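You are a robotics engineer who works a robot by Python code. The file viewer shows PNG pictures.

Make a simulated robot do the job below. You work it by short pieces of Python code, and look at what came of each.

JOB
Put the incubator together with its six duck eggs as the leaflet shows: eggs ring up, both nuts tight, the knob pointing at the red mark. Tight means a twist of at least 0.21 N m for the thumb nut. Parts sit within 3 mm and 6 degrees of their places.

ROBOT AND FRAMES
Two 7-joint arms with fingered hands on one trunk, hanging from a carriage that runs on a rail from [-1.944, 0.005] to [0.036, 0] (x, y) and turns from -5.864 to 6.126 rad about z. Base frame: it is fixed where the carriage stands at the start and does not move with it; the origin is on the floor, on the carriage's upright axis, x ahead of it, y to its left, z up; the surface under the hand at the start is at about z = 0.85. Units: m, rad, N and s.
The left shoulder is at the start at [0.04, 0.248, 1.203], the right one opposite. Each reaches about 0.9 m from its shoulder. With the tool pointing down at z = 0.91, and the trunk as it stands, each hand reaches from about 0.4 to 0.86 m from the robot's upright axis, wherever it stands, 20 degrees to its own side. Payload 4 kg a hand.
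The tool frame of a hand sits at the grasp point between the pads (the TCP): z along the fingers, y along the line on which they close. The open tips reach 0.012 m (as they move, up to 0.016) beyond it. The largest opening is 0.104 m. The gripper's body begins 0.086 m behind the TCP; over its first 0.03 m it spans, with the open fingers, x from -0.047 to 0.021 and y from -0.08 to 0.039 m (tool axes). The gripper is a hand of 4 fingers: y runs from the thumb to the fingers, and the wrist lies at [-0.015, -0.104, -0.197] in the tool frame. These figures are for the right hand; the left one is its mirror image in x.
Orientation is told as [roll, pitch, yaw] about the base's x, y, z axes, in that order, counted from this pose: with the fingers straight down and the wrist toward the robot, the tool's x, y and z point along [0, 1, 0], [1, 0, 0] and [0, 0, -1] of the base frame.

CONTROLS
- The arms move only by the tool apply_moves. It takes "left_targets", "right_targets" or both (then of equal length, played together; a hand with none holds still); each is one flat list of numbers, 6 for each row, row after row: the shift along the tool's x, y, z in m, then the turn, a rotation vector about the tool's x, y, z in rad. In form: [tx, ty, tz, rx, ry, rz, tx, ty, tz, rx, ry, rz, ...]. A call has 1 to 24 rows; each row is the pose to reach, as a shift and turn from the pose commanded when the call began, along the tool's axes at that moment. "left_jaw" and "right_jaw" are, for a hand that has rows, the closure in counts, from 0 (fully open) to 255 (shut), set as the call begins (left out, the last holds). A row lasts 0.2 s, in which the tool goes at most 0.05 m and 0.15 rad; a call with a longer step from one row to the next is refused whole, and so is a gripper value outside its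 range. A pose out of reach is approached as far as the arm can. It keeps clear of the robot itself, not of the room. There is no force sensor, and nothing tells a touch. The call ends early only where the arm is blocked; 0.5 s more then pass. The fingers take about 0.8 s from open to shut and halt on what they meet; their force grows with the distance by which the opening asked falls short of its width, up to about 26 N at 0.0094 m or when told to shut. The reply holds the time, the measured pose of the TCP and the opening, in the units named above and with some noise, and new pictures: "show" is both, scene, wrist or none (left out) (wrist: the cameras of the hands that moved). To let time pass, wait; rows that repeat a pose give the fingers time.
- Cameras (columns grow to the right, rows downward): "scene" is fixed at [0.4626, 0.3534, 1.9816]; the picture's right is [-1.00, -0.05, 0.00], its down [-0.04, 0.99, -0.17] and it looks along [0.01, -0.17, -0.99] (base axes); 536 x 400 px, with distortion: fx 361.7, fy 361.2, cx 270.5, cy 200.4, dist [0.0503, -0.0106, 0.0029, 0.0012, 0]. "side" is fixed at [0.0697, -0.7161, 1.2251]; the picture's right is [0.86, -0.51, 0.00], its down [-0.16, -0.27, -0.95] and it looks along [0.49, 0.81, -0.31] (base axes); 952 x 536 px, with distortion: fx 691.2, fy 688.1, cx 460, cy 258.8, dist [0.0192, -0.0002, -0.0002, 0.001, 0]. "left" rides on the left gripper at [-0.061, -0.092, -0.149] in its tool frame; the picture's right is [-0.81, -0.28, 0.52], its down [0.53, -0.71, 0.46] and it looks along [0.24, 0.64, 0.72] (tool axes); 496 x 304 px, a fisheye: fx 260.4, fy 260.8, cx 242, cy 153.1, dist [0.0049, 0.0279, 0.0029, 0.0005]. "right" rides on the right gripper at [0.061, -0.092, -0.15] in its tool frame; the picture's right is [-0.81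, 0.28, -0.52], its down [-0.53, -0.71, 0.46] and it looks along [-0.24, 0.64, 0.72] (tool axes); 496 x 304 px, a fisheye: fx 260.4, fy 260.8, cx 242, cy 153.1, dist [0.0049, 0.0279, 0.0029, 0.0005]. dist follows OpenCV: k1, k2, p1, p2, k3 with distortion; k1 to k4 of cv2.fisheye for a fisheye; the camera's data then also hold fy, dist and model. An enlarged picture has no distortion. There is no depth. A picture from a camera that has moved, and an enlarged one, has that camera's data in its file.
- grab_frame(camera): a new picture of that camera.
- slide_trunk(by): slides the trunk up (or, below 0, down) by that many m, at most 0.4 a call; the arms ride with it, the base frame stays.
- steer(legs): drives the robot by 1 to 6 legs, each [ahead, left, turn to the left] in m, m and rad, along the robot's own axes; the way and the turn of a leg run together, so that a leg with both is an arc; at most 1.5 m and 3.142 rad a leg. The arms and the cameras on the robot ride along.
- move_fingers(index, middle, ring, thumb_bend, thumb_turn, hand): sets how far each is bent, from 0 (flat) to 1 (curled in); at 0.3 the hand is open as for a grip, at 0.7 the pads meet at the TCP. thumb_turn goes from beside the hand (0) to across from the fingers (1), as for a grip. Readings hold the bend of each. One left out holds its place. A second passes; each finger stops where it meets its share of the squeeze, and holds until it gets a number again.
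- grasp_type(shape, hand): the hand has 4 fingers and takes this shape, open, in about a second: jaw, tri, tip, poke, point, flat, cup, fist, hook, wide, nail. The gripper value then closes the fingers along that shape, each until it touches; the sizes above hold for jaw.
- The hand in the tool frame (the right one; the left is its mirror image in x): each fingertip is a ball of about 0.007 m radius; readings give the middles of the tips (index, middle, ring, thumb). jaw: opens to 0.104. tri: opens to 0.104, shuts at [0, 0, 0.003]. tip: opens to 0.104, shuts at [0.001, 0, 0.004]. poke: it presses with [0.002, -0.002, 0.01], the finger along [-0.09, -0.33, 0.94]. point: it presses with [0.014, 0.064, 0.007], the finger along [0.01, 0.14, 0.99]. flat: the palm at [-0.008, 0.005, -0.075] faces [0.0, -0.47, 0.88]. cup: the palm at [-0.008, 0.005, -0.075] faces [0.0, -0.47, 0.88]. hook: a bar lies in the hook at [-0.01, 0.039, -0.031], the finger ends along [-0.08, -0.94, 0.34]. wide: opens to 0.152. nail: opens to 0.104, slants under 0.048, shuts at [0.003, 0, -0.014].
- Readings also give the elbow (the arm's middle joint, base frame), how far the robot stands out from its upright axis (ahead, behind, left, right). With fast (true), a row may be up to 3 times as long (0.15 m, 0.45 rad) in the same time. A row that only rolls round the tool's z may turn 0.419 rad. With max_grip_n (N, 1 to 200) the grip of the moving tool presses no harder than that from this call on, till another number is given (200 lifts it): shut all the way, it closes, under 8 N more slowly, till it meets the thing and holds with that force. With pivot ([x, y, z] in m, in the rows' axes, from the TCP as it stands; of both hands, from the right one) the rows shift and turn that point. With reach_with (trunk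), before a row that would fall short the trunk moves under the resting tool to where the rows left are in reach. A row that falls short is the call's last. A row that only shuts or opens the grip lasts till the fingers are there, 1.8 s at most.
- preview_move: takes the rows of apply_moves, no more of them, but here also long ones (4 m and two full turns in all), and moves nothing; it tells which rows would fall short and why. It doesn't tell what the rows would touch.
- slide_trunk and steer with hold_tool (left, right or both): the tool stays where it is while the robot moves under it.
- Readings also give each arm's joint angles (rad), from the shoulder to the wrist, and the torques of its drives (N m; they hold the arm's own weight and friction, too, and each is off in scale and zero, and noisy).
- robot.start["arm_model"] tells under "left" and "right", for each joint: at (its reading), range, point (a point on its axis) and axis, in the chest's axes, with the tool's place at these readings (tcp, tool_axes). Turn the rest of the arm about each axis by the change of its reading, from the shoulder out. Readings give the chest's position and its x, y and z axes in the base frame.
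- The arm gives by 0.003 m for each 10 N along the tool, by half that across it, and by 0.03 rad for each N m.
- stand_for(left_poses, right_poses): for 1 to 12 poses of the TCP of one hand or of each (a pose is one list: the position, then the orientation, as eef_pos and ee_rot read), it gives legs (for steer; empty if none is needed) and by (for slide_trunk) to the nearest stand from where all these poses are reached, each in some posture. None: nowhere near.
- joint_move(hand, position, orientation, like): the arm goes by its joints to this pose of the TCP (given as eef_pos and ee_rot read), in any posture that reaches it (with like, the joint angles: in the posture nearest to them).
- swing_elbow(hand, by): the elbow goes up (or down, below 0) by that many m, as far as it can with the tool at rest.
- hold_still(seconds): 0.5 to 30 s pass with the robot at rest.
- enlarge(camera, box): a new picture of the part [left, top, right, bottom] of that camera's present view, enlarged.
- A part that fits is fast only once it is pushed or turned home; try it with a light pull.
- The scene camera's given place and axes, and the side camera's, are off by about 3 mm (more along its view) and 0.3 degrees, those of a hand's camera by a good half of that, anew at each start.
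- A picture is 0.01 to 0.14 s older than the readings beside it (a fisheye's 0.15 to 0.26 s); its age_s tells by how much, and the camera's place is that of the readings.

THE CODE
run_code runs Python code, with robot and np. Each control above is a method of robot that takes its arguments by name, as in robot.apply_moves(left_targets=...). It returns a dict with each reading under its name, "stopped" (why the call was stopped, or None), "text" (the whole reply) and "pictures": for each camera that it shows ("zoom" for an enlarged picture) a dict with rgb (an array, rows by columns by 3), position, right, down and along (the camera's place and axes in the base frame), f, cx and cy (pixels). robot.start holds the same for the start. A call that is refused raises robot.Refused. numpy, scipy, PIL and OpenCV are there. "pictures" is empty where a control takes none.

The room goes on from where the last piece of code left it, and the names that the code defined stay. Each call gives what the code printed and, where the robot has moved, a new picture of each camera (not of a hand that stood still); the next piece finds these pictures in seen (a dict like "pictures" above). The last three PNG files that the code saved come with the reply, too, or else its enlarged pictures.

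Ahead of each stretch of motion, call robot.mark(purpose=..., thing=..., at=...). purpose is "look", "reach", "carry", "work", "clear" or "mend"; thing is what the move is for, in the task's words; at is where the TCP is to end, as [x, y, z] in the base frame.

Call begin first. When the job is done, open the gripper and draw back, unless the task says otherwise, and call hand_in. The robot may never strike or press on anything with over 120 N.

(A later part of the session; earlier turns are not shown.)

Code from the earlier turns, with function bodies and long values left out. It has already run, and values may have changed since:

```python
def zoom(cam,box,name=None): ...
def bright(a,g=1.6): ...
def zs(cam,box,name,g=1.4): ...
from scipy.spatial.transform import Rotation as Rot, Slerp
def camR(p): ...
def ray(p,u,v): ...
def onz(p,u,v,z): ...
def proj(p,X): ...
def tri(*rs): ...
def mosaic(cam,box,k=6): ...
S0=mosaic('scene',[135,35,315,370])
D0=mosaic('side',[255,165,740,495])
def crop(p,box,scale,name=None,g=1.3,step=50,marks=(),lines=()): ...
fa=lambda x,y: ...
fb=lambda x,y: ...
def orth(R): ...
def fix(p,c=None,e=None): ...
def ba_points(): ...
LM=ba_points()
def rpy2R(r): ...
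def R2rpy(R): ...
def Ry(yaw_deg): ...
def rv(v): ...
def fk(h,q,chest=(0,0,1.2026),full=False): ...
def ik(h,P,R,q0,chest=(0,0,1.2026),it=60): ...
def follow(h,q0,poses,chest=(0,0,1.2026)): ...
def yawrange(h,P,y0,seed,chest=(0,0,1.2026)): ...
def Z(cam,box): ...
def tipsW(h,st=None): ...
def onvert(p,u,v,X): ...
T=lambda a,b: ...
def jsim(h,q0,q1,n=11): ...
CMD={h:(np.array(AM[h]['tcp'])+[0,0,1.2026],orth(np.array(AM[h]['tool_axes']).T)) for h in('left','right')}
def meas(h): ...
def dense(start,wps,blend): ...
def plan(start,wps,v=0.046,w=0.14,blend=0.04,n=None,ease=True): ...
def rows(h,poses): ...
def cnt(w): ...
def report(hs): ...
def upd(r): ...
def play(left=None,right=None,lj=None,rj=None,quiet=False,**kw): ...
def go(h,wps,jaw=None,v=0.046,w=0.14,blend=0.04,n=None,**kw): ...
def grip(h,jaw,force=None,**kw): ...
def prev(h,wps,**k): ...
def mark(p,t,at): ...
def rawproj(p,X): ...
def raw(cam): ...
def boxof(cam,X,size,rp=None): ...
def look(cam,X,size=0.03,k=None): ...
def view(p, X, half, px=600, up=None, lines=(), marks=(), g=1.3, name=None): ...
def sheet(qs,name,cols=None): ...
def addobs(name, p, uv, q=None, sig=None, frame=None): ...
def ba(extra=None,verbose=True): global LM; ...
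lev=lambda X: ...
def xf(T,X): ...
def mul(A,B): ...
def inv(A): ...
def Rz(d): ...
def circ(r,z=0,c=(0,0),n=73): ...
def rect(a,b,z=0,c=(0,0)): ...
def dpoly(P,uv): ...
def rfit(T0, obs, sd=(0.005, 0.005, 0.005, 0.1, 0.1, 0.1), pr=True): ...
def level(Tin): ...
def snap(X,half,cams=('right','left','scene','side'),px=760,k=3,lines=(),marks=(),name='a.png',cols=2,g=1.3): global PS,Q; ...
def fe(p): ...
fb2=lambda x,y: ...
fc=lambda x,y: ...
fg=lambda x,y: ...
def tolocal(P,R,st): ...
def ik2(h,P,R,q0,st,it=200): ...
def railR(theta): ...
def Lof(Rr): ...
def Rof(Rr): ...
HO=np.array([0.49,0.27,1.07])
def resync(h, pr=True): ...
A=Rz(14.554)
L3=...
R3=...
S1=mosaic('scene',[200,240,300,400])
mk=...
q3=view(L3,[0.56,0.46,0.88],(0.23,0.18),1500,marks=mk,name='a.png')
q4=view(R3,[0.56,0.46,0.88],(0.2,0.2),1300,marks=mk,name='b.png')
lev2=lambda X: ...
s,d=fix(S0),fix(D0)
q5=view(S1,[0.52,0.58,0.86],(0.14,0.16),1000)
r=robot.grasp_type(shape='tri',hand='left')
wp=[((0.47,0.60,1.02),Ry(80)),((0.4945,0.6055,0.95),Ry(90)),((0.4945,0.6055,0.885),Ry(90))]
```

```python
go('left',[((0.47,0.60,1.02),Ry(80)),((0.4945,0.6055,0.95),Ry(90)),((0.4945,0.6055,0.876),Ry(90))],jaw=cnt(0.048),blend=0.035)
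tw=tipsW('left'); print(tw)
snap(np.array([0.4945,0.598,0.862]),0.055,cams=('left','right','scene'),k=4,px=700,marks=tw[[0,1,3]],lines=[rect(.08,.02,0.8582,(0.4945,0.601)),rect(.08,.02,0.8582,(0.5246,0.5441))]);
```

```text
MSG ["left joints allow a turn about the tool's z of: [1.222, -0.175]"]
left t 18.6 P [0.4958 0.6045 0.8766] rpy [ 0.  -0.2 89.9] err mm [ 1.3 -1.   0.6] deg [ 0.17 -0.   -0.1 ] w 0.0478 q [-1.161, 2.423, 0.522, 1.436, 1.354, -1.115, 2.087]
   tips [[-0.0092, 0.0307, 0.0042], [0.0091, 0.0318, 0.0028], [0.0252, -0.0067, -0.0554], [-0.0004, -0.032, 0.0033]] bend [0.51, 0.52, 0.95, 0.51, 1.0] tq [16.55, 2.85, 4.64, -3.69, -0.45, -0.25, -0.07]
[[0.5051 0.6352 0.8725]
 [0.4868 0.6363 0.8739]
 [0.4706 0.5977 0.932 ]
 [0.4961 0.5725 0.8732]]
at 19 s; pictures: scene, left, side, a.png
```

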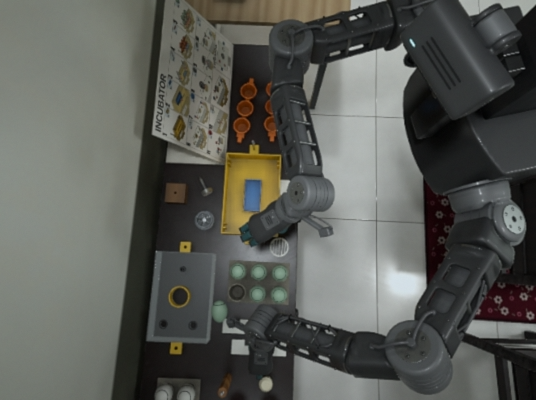

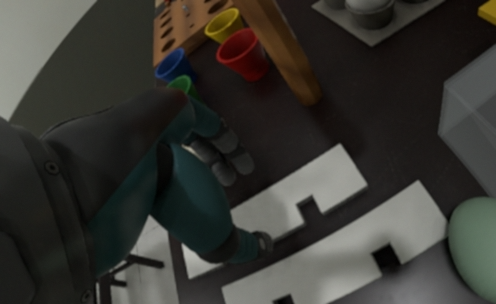

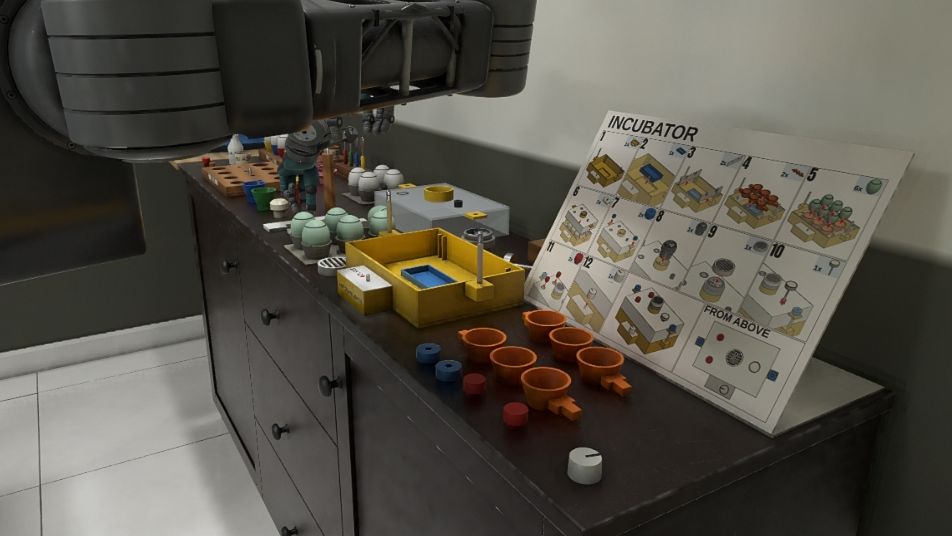

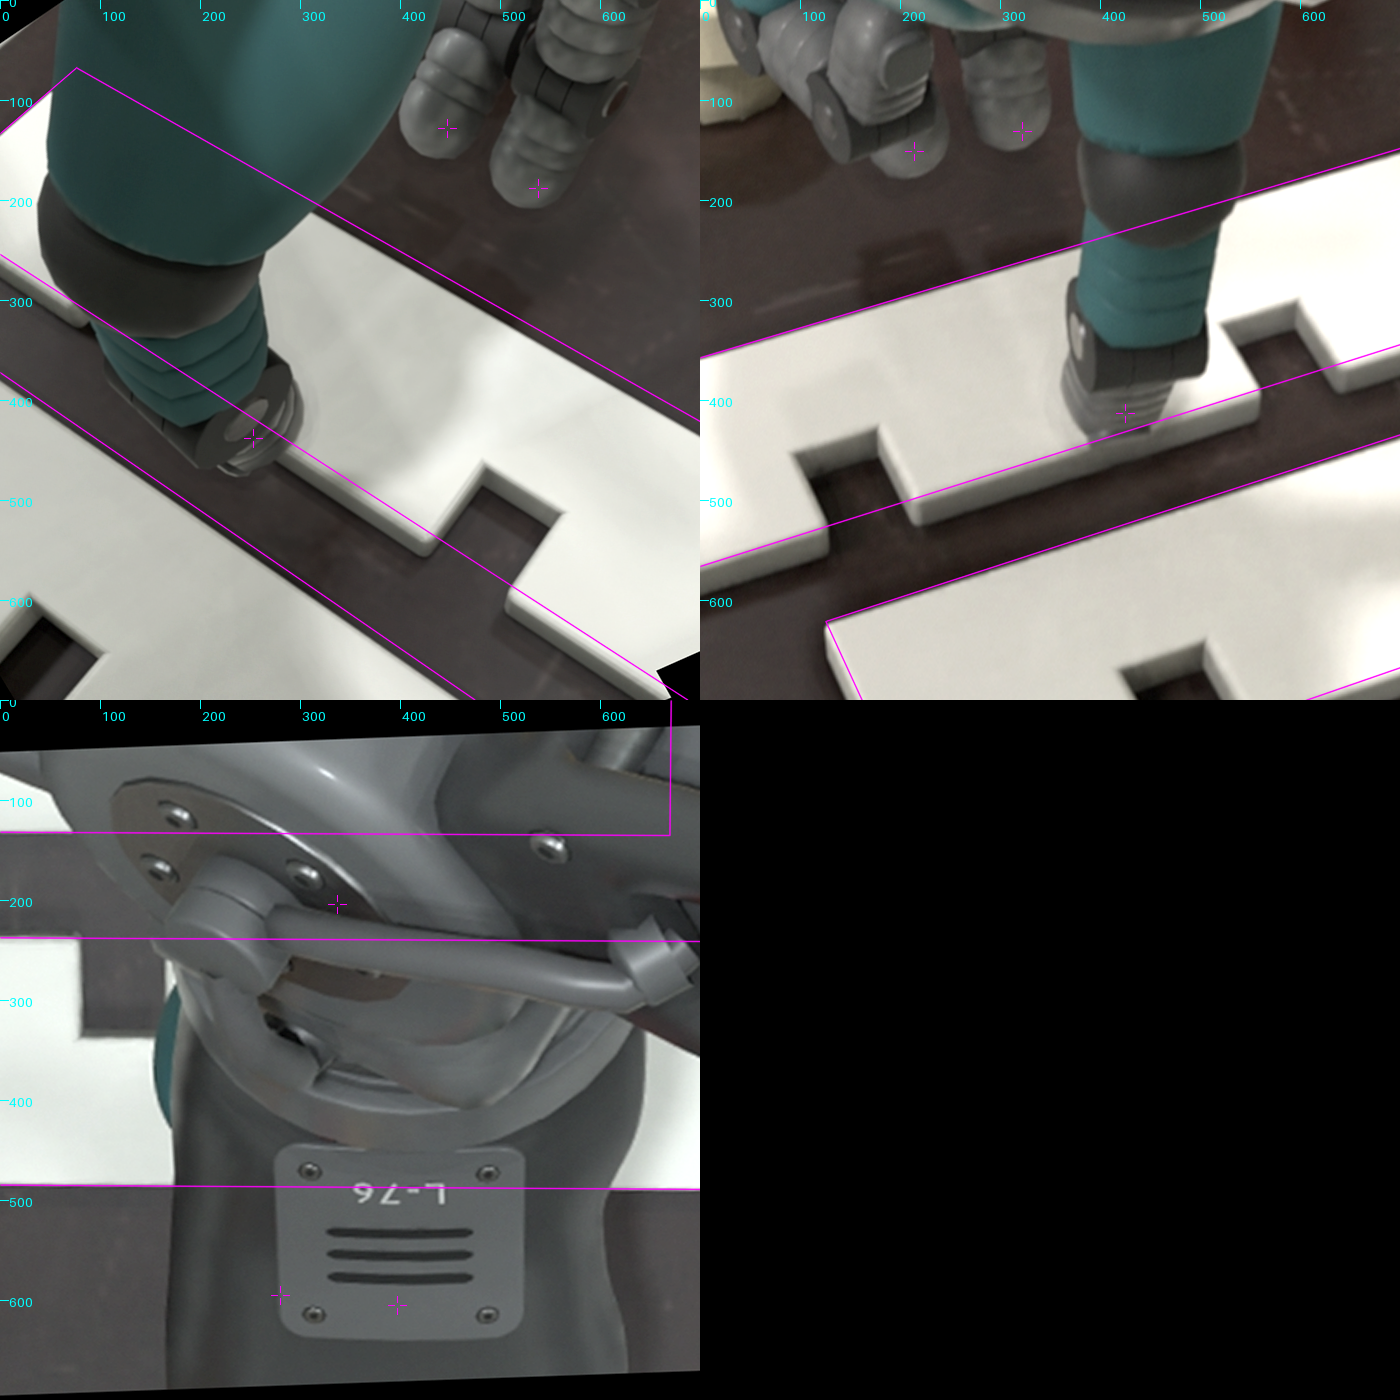

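```python
go('left',[((0.4940,0.6055,0.8592),Ry(90))],v=0.012)
snap(np.array([0.4945,0.598,0.858]),0.045,cams=('left','right'),k=4,px=700,marks=tipsW('left')[[0,1,3]]);
```

```text
MSG ["left joints allow a turn about the tool's z of: [2.094, 0.0]"]
left t 19.5 P [0.4948 0.6066 0.8622] rpy [-0.2 -0.1 89.8] err mm [0.8 1.1 3. ] deg [ 0.06 -0.23 -0.16] w 0.0481 q [-1.15, 2.503, 0.408, 1.419, 1.428, -1.023, 2.121]
   tips [[-0.0092, 0.0307, 0.0042], [0.0091, 0.0318, 0.0028], [0.0252, -0.0067, -0.0554], [-0.0004, -0.032, 0.0033]] bend [0.52, 0.52, 0.95, 0.52, 1.0] tq [14.69, 2.54, 2.96, -3.96, -0.16, -0.1, -0.02]
at 19 s; pictures: scene, left, side, a.png
```

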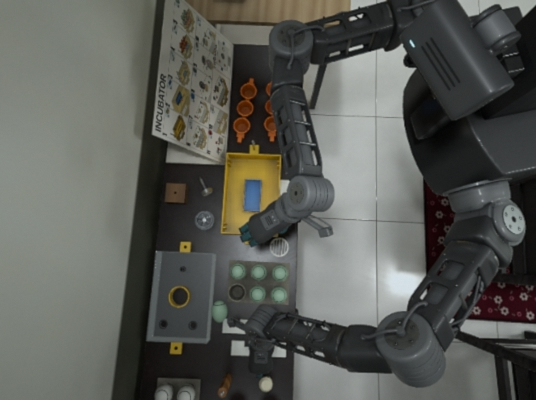

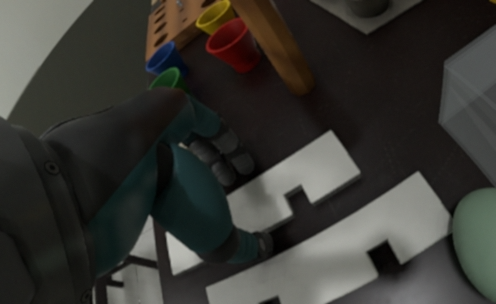

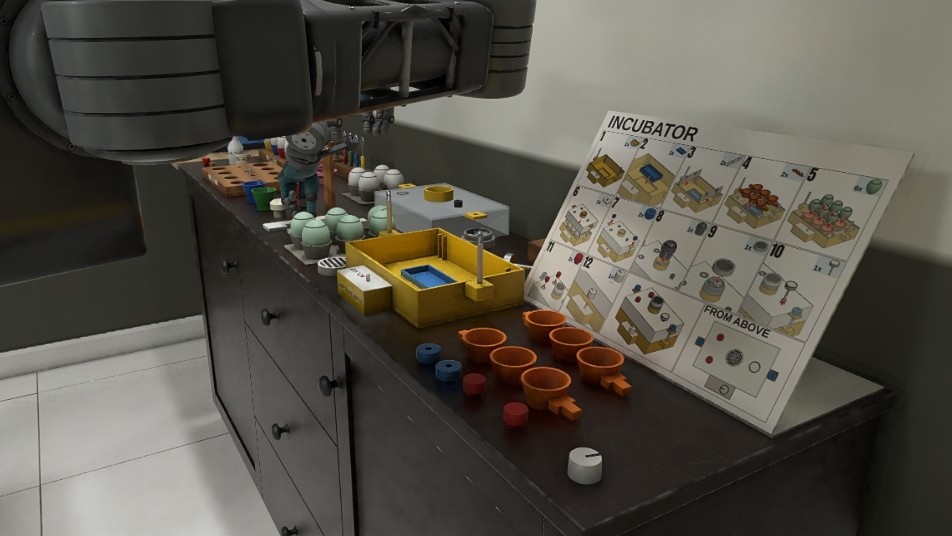

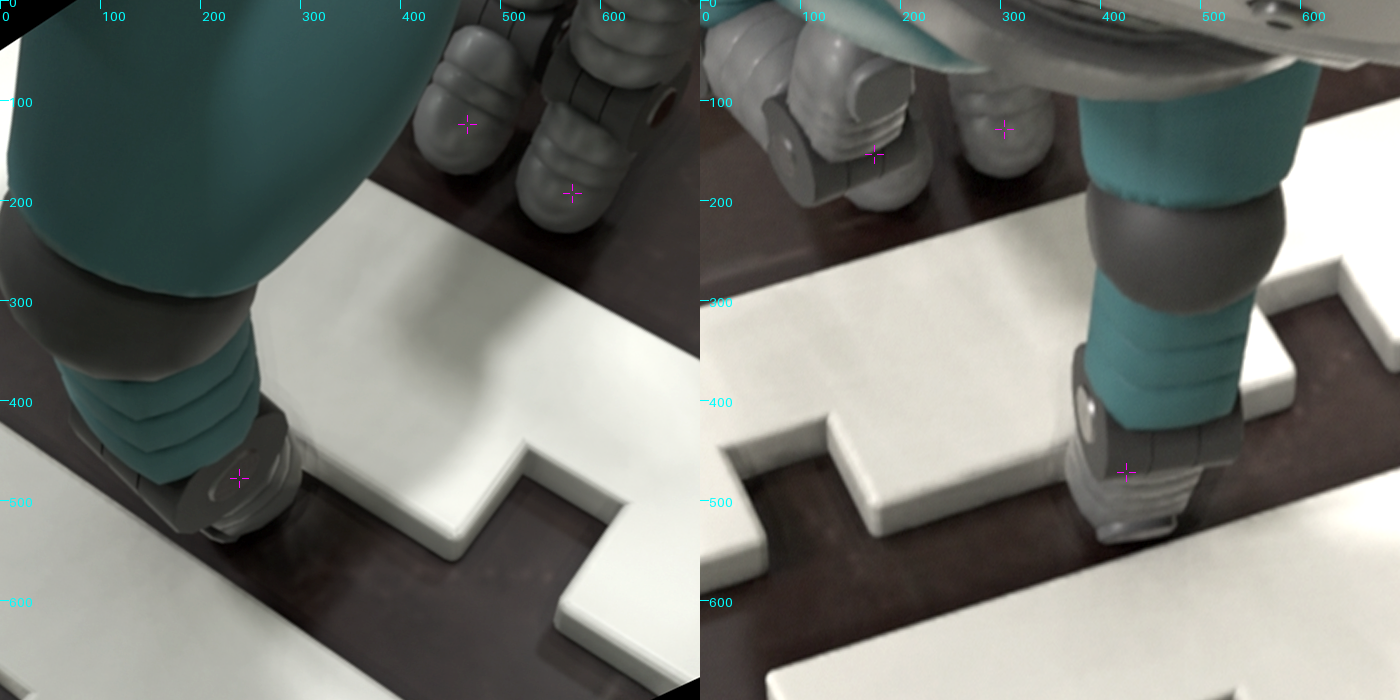

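```python
grip('left',255,18)
mark('carry','rail',HO)
go('left',[((0.494,0.603,0.90),Ry(90))],v=0.015)
snap(np.array([0.4945,0.6,0.895]),0.085,cams=('left','right','side','scene'),k=3,px=700,marks=tipsW('left')[[0,1,3]]);
```

```text
MSG ["left joints allow a turn about the tool's z of: [2.094, 0.0]"]
left t 20.2 P [0.4953 0.6065 0.8625] rpy [-0.2  0.  89.8] err mm [1.3 1.  3.3] deg [-0.   -0.23 -0.16] w 0.0385 q [-1.15, 2.501, 0.41, 1.417, 1.429, -1.023, 2.119]
   tips [[-0.0085, 0.0259, 0.004], [0.0077, 0.0235, 0.0035], [0.0252, -0.0067, -0.0554], [0.0006, -0.028, 0.0032]] bend [0.56, 0.57, 0.95, 0.54, 1.0] tq [13.98, 2.63, 3.48, -4.2, -0.24, -0.11, -0.06]
MSG ["left joints allow a turn about the tool's z of: [1.222, -0.349]"]
left t 21.7 P [0.495  0.6033 0.9003] rpy [ 0.   0.  89.9] err mm [1.  0.3 0.3] deg [ 0.   0.  -0.1] w 0.002 q [-1.082, 2.438, 0.469, 1.468, 1.405, -1.117, 2.072]
   tips [[-0.0099, 0.009, 0.0048], [0.0084, 0.0068, 0.004], [0.0252, -0.0067, -0.0554], [0.0004, -0.008, 0.003]] bend [0.68, 0.7, 0.95, 0.69, 1.0] tq [16.66, 3.26, 4.97, -4.79, -0.54, -0.19, 0.0]
at 22 s; pictures: scene, left, side, a.png
```

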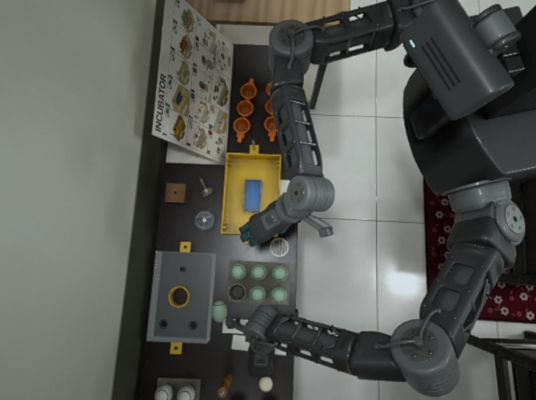

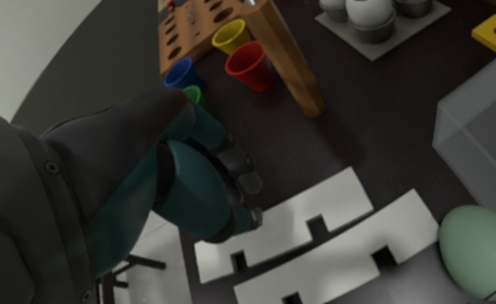

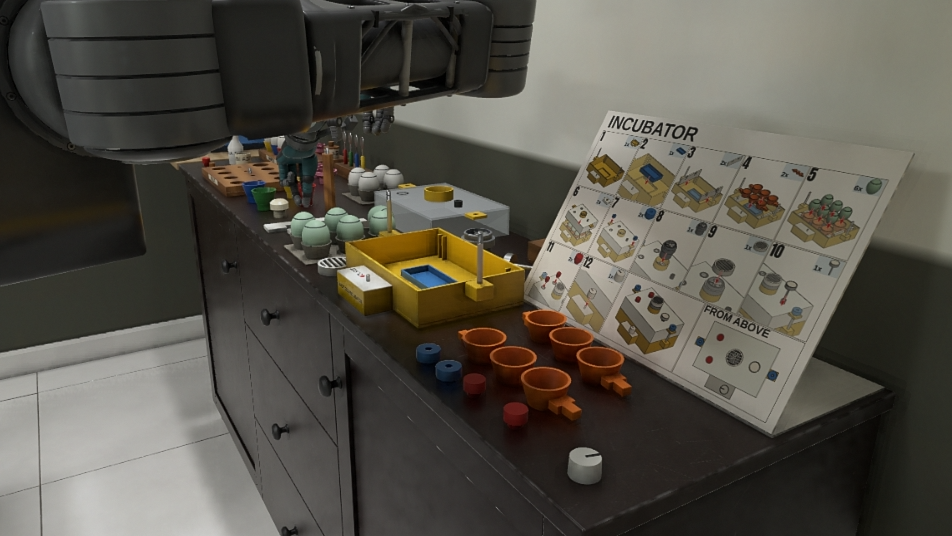

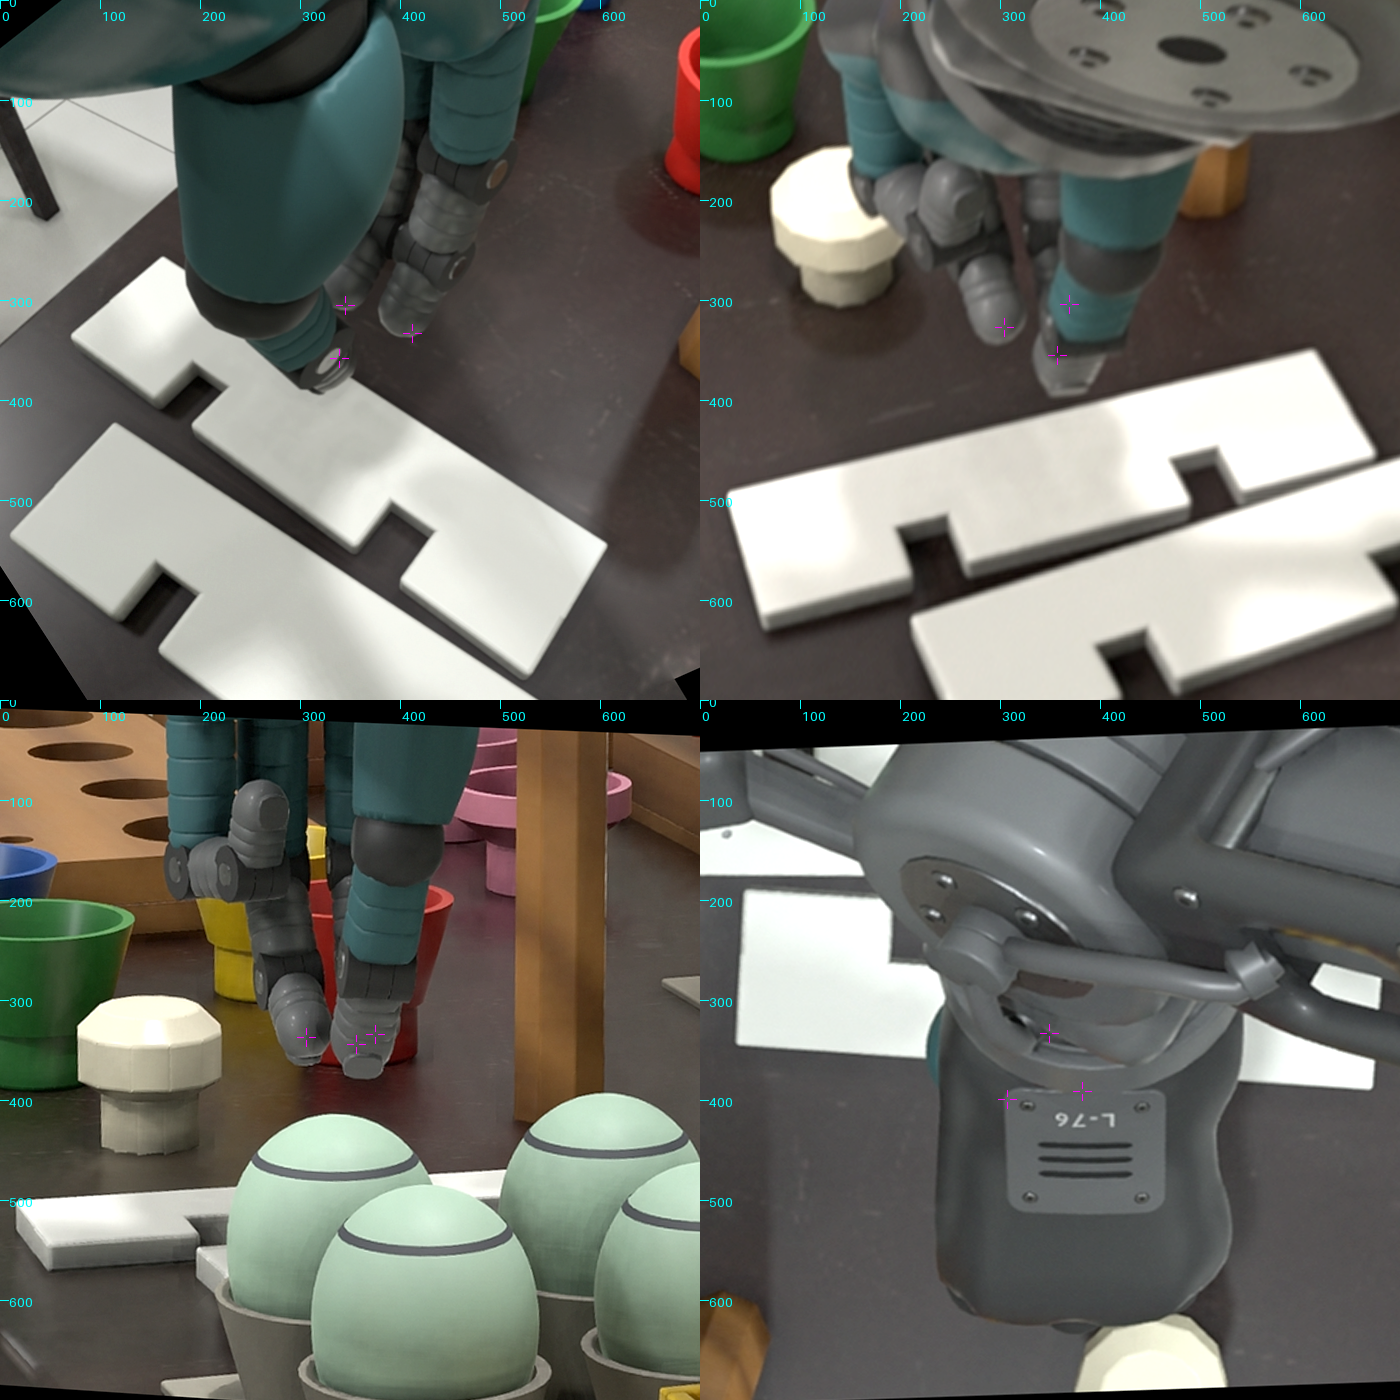

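```python
Tr2=rfit((np.array([0.4945,0.595,0.8582]),np.eye(3)),[(Q['scene'],(37,344),(.08,.02,0)),(Q['scene'],(44,190),(.08,-.02,0)),(Q['scene'],(673,389),(-.08,.02,0)),(Q['right'],(614,349),(.08,.02,0)),(Q['right'],(28,492),(-.08,.02,0)),(Q['left'],(607,544),(.08,.02,0)),(Q['left'],(163,256),(-.08,.02,0))],sd=(.01,.01,.003,.002,.002,.2))
print('rail1 edge',onz(Q['scene'],100,175,0.8582),onz(Q['right'],211,618,0.8582))
mark('mend','rail',(0.4945,0.61,0.862))
r=robot.grasp_type(shape='nail',hand='left'); upd(r); report(['left'])
go('left',[((0.4935,0.603,0.882),Ry(87))],jaw=cnt(0.046),n=4)
snap(np.array([0.4935,0.603,0.875]),0.05,cams=('left','right','side'),k=5,px=700,marks=tipsW('left')[[0,3]]);
```

```text
fit [0.4915 0.5915 0.8609] rot [-0.   0.2 -3.5] res mm [ 1.4 -0.2  1.5 -0.8  1.6 -0.8 -1.  -0.8 -1.4 -0.1  4.4  1.7  1.1  1. ]
rail1 edge [0.5579 0.564  0.8582] [0.4438 0.5636 0.8582]
left t 22.6 P [0.4951 0.6033 0.9003] rpy [ 0.   0.  89.9] err mm [1.1 0.3 0.3] deg [ 0.   0.  -0.1] w 0.0971 q [-1.082, 2.44, 0.469, 1.468, 1.405, -1.117, 2.072]
   tips [[-0.0009, 0.0569, 0.0026], [0.0091, -0.0039, -0.0461], [0.0252, -0.0067, -0.0554], [0.0005, -0.0574, 0.0026]] bend [0.31, 0.92, 0.95, 0.33, 0.98] tq [16.57, 3.86, 5.21, -4.05, -0.4, -0.16, -0.02]
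MSG ["left joints allow a turn about the tool's z of: [1.047, -0.175]"]
left t 23.9 P [0.493  0.6027 0.8817] rpy [ 0.2  0.  87.4] err mm [-0.5 -0.3 -0.3] deg [0.01 0.17 0.38] w 0.0507 q [-1.112, 2.438, 0.461, 1.471, 1.367, -1.07, 2.072]
   tips [[-0.0006, 0.0296, -0.0117], [0.0087, -0.0038, -0.0474], [0.0252, -0.0067, -0.0554], [-0.0001, -0.03, -0.0131]] bend [0.6, 0.93, 0.95, 0.39, 1.0] tq [16.7, 2.8, 5.01, -3.96, -0.55, -0.16, 0.02]
at 24 s; pictures: scene, left, side, a.png
```

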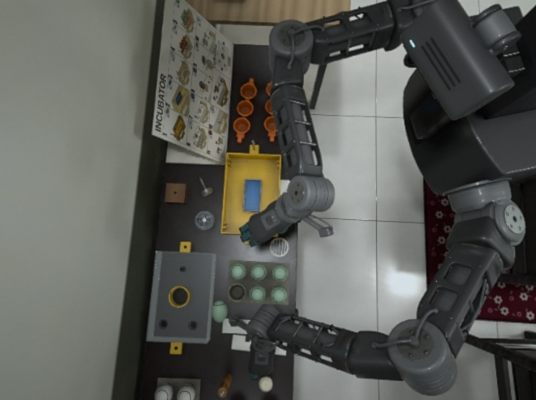

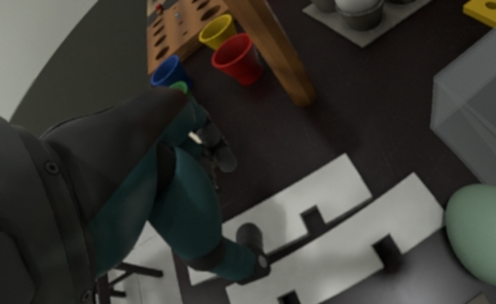

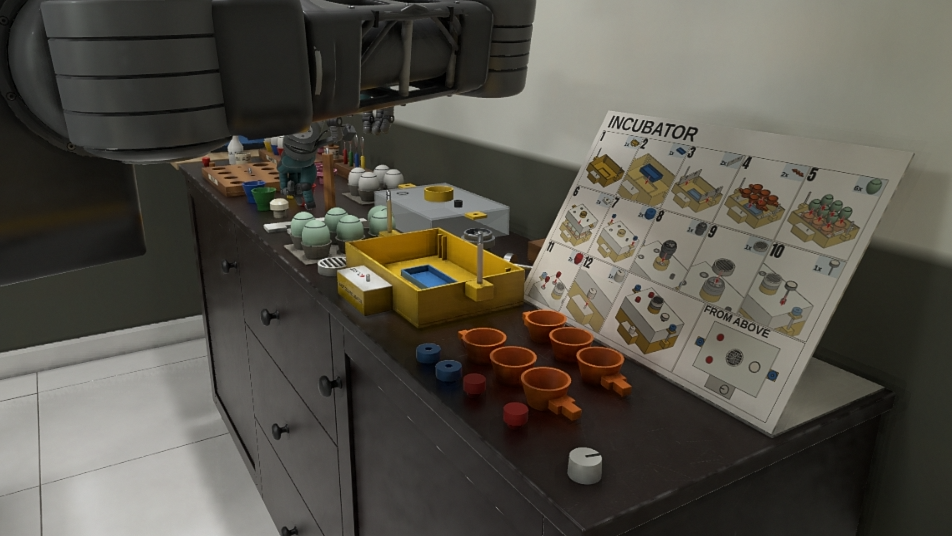

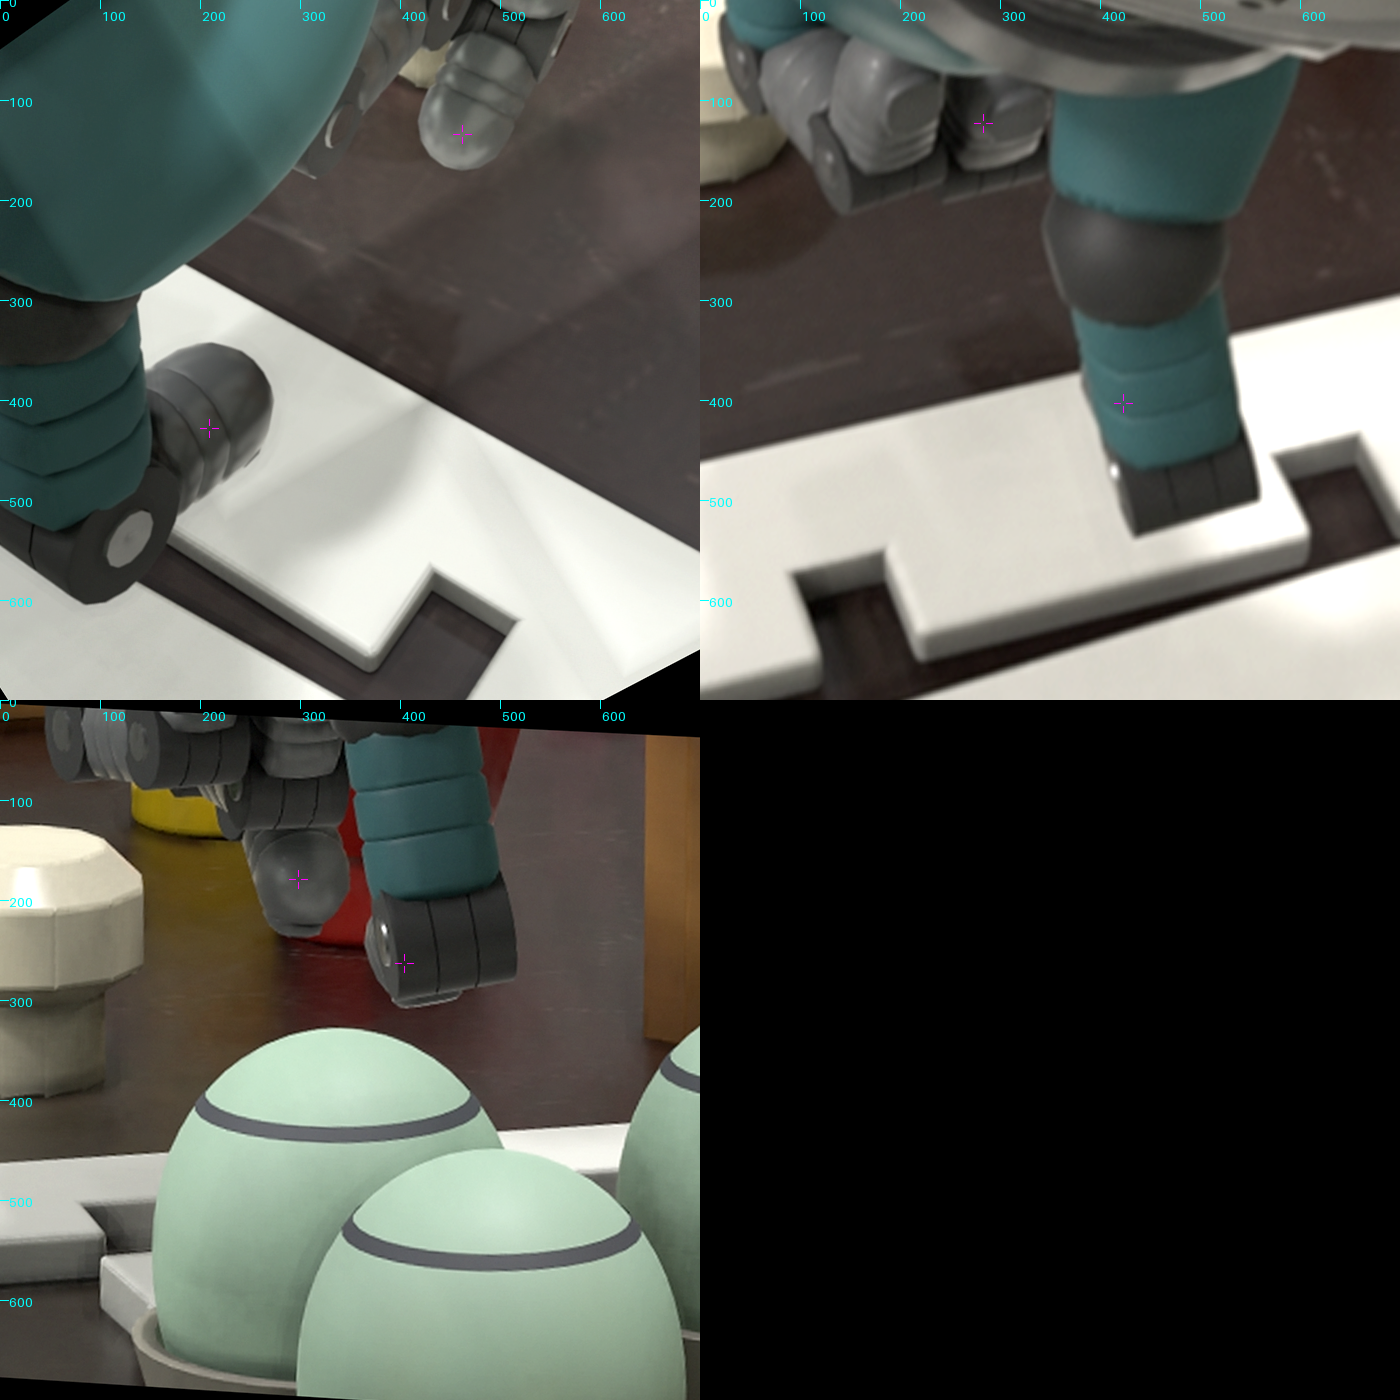

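```python
p=look('scene',[0.48,0.59,0.858],0.13,4); q=view(p,[0.48,0.59,0.858],(0.14,0.09),1400,name='a.png',lines=[[[0.39,0.5,0.851],[0.39,0.68,0.851]]])
p2=look('right',[0.43,0.56,0.85],0.07,3); q2=view(p2,[0.42,0.56,0.85],0.09,800,name='b.png',lines=[[[0.39,0.5,0.851],[0.39,0.68,0.851]]])
p3=Z('side',[170,170,340,330]); q3=view(p3,[0.39,0.5,0.83],(0.13,0.12),900,name='c.png',lines=[[[0.39,0.3,0.851],[0.39,0.68,0.851]]],g=2)
```

```text
at 24 s; pictures: a.png, b.png, c.png
```

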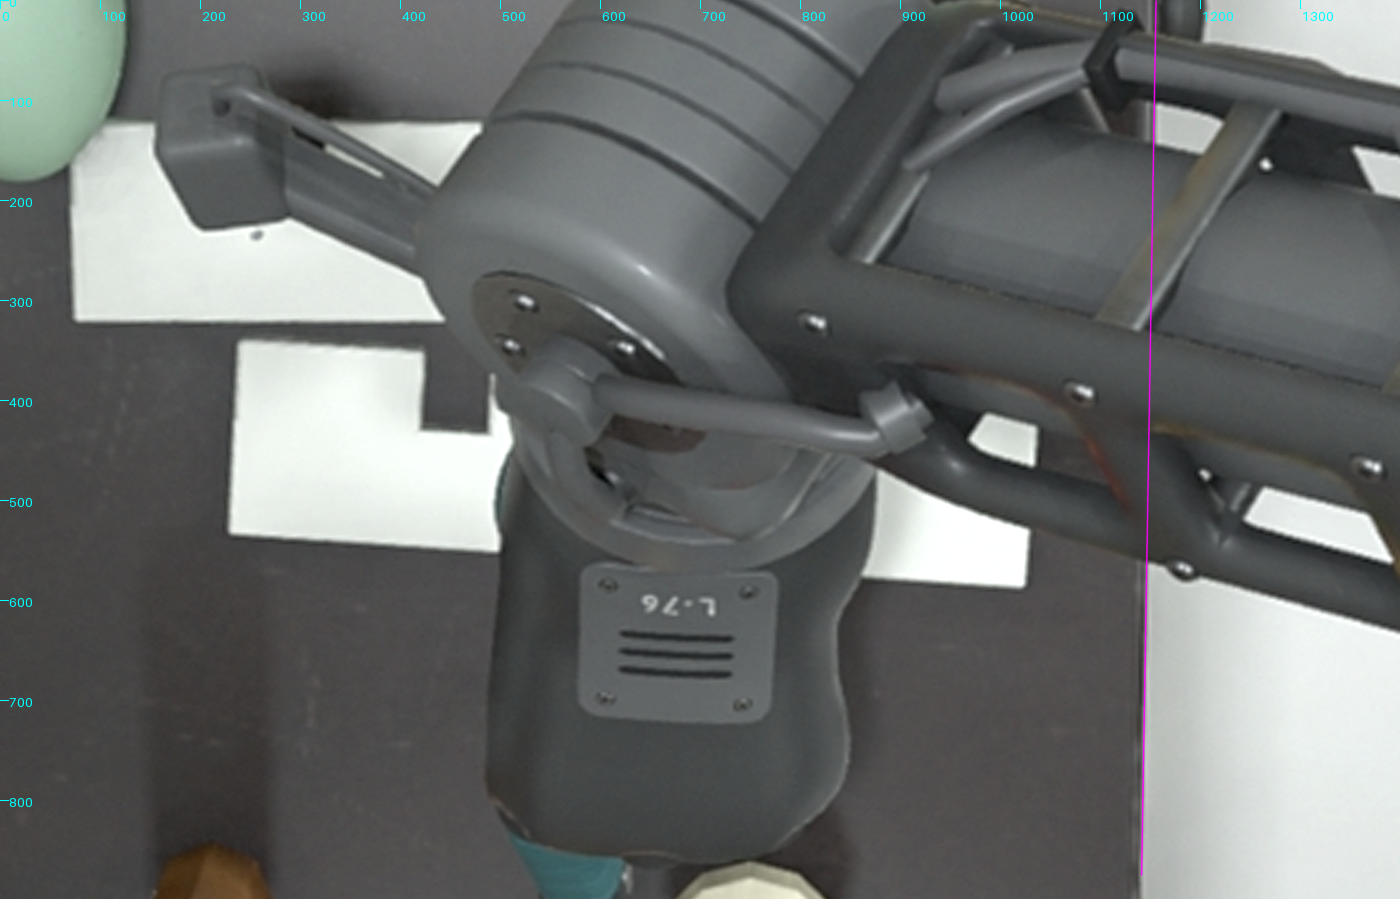

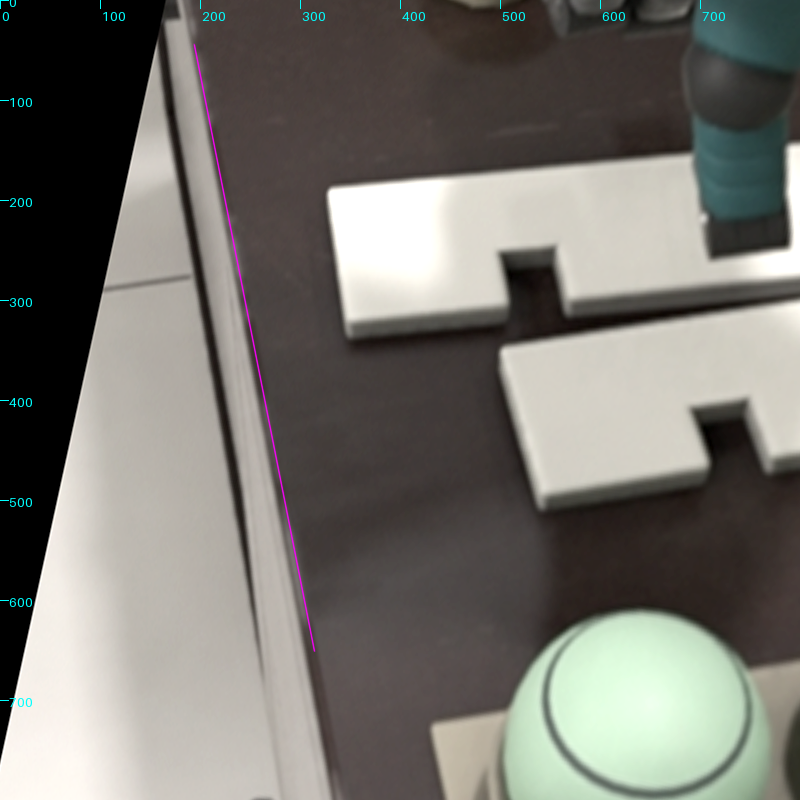

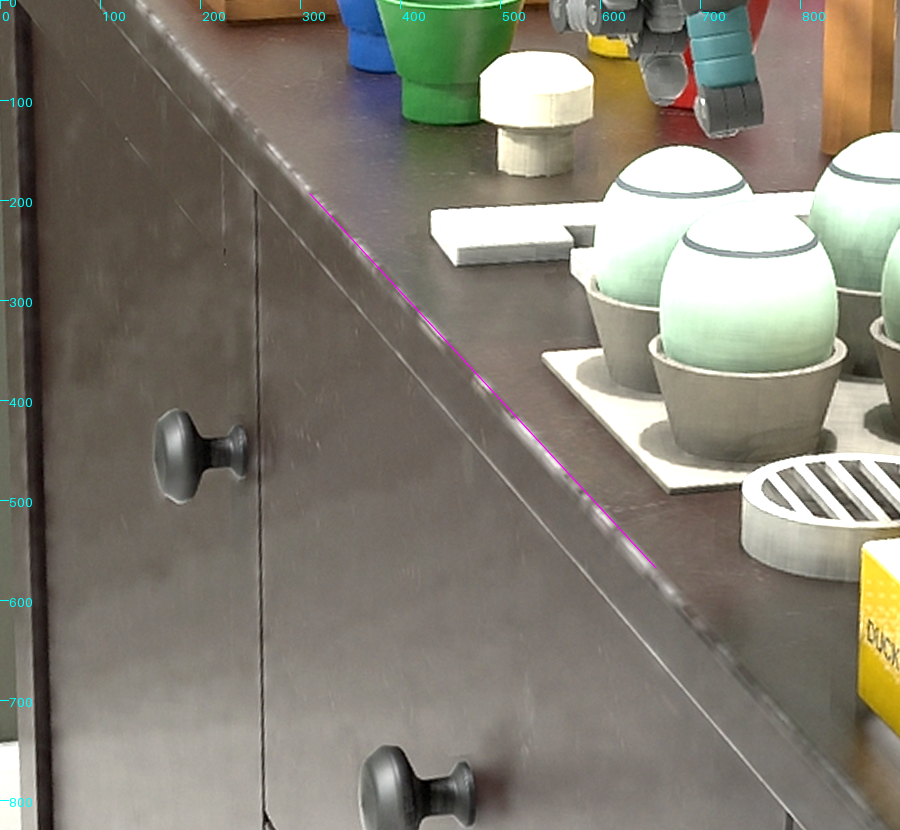

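```python
Tr2=rfit((np.array([0.4945,0.595,0.8582]),np.eye(3)),[(q,(229,534),(.08,.02,0)),(q,(238,340),(.08,-.02,0)),(q,(1025,587),(-.08,.02,0))],sd=(.01,.01,.0001,.0002,.0002,.2))
ang=Rot.from_matrix(Tr2[1]).as_euler('xyz',degrees=True)[2]; c=Tr2[0]
prev('left',[((c[0],c[1],0.866),Ry(90+ang)),((0.422,0.597,0.866),Ry(90)),((0.361,0.597,0.875),Ry(90)),((0.361,0.597,0.857),Ry(90))])
r=robot.grasp_type(shape='tri',hand='left'); upd(r)
mark('work','rail',(0.422,0.597,0.866))
go('left',[((c[0],c[1],0.884),Ry(90+ang))],jaw=cnt(0.014),n=3)
go('left',[((c[0],c[1],0.8662),Ry(90+ang))],v=0.012)
go('left',[((0.422,0.597,0.8662),Ry(90))],v=0.012)
snap(np.array([0.425,0.597,0.86]),0.1,cams=('left','right','scene','side'),k=3,px=700);
```

```text
fit [0.4934 0.5929 0.8582] rot [-0.   0.  -3.7] res mm [ 0.   0.1  0.1 -0.1 -0.2 -0. ]
5 every row is in reach
left fingertips at the last pose, as now bent (base frame): [[0.362, 0.627, 0.869], [0.352, 0.593, 0.904], [0.336, 0.59, 0.912], [0.361, 0.567, 0.87]]
MSG ["left joints allow a turn about the tool's z of: [1.047, -0.349]"]
left t 25.9 P [0.4946 0.5933 0.8822] rpy [ 0.1 -0.1 86.2] err mm [ 1.2  0.4 -1.8] deg [ 0.12  0.05 -0.16] w 0.0425 q [-1.101, 2.442, 0.461, 1.501, 1.354, -1.073, 2.087]
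   tips [[-0.0079, 0.0223, 0.0039], [0.0089, 0.0229, 0.0044], [0.0252, -0.0067, -0.0554], [-0.0004, -0.0339, 0.0035]] bend [0.58, 0.57, 0.95, 0.48, 1.0] tq [16.5, 3.2, 5.17, -4.21, -0.41, -0.17, -0.06]
MSG ["left joints allow a turn about the tool's z of: [2.094, -0.175]"]
left t 26.8 P [0.4948 0.5942 0.8668] rpy [-0.1 -0.1 86.2] err mm [1.4 1.3 0.6] deg [ 0.11 -0.06 -0.11] w 0.0157 q [-1.136, 2.45, 0.461, 1.485, 1.34, -1.051, 2.108]
   tips [[-0.0078, 0.0079, 0.0013], [0.0085, 0.009, 0.0022], [0.025, -0.0068, -0.0568], [-0.0005, -0.0083, 0.0006]] bend [0.71, 0.7, 0.96, 0.64, 1.0] tq [14.76, 3.2, 4.1, -3.83, -0.24, 0.02, -0.06]
MSG ["left joints allow a turn about the tool's z of: [2.793, -0.873]"]
left t 28.9 P [0.423  0.5966 0.8706] rpy [-0.3 -0.1 89.7] err mm [ 1.  -0.4  4.4] deg [ 0.06 -0.29 -0.27] w 0.0147 q [-0.986, 2.304, 0.353, 1.73, 1.227, -1.103, 2.244]
   tips [[-0.0083, 0.0135, 0.0042], [0.0093, 0.014, 0.0047], [0.0241, -0.0066, -0.0552], [0.0015, -0.0158, 0.0029]] bend [0.64, 0.65, 0.95, 0.64, 1.0] tq [11.19, 3.56, 2.82, -2.13, -0.23, -0.16, -0.15]
at 29 s; pictures: scene, left, side, a.png
```

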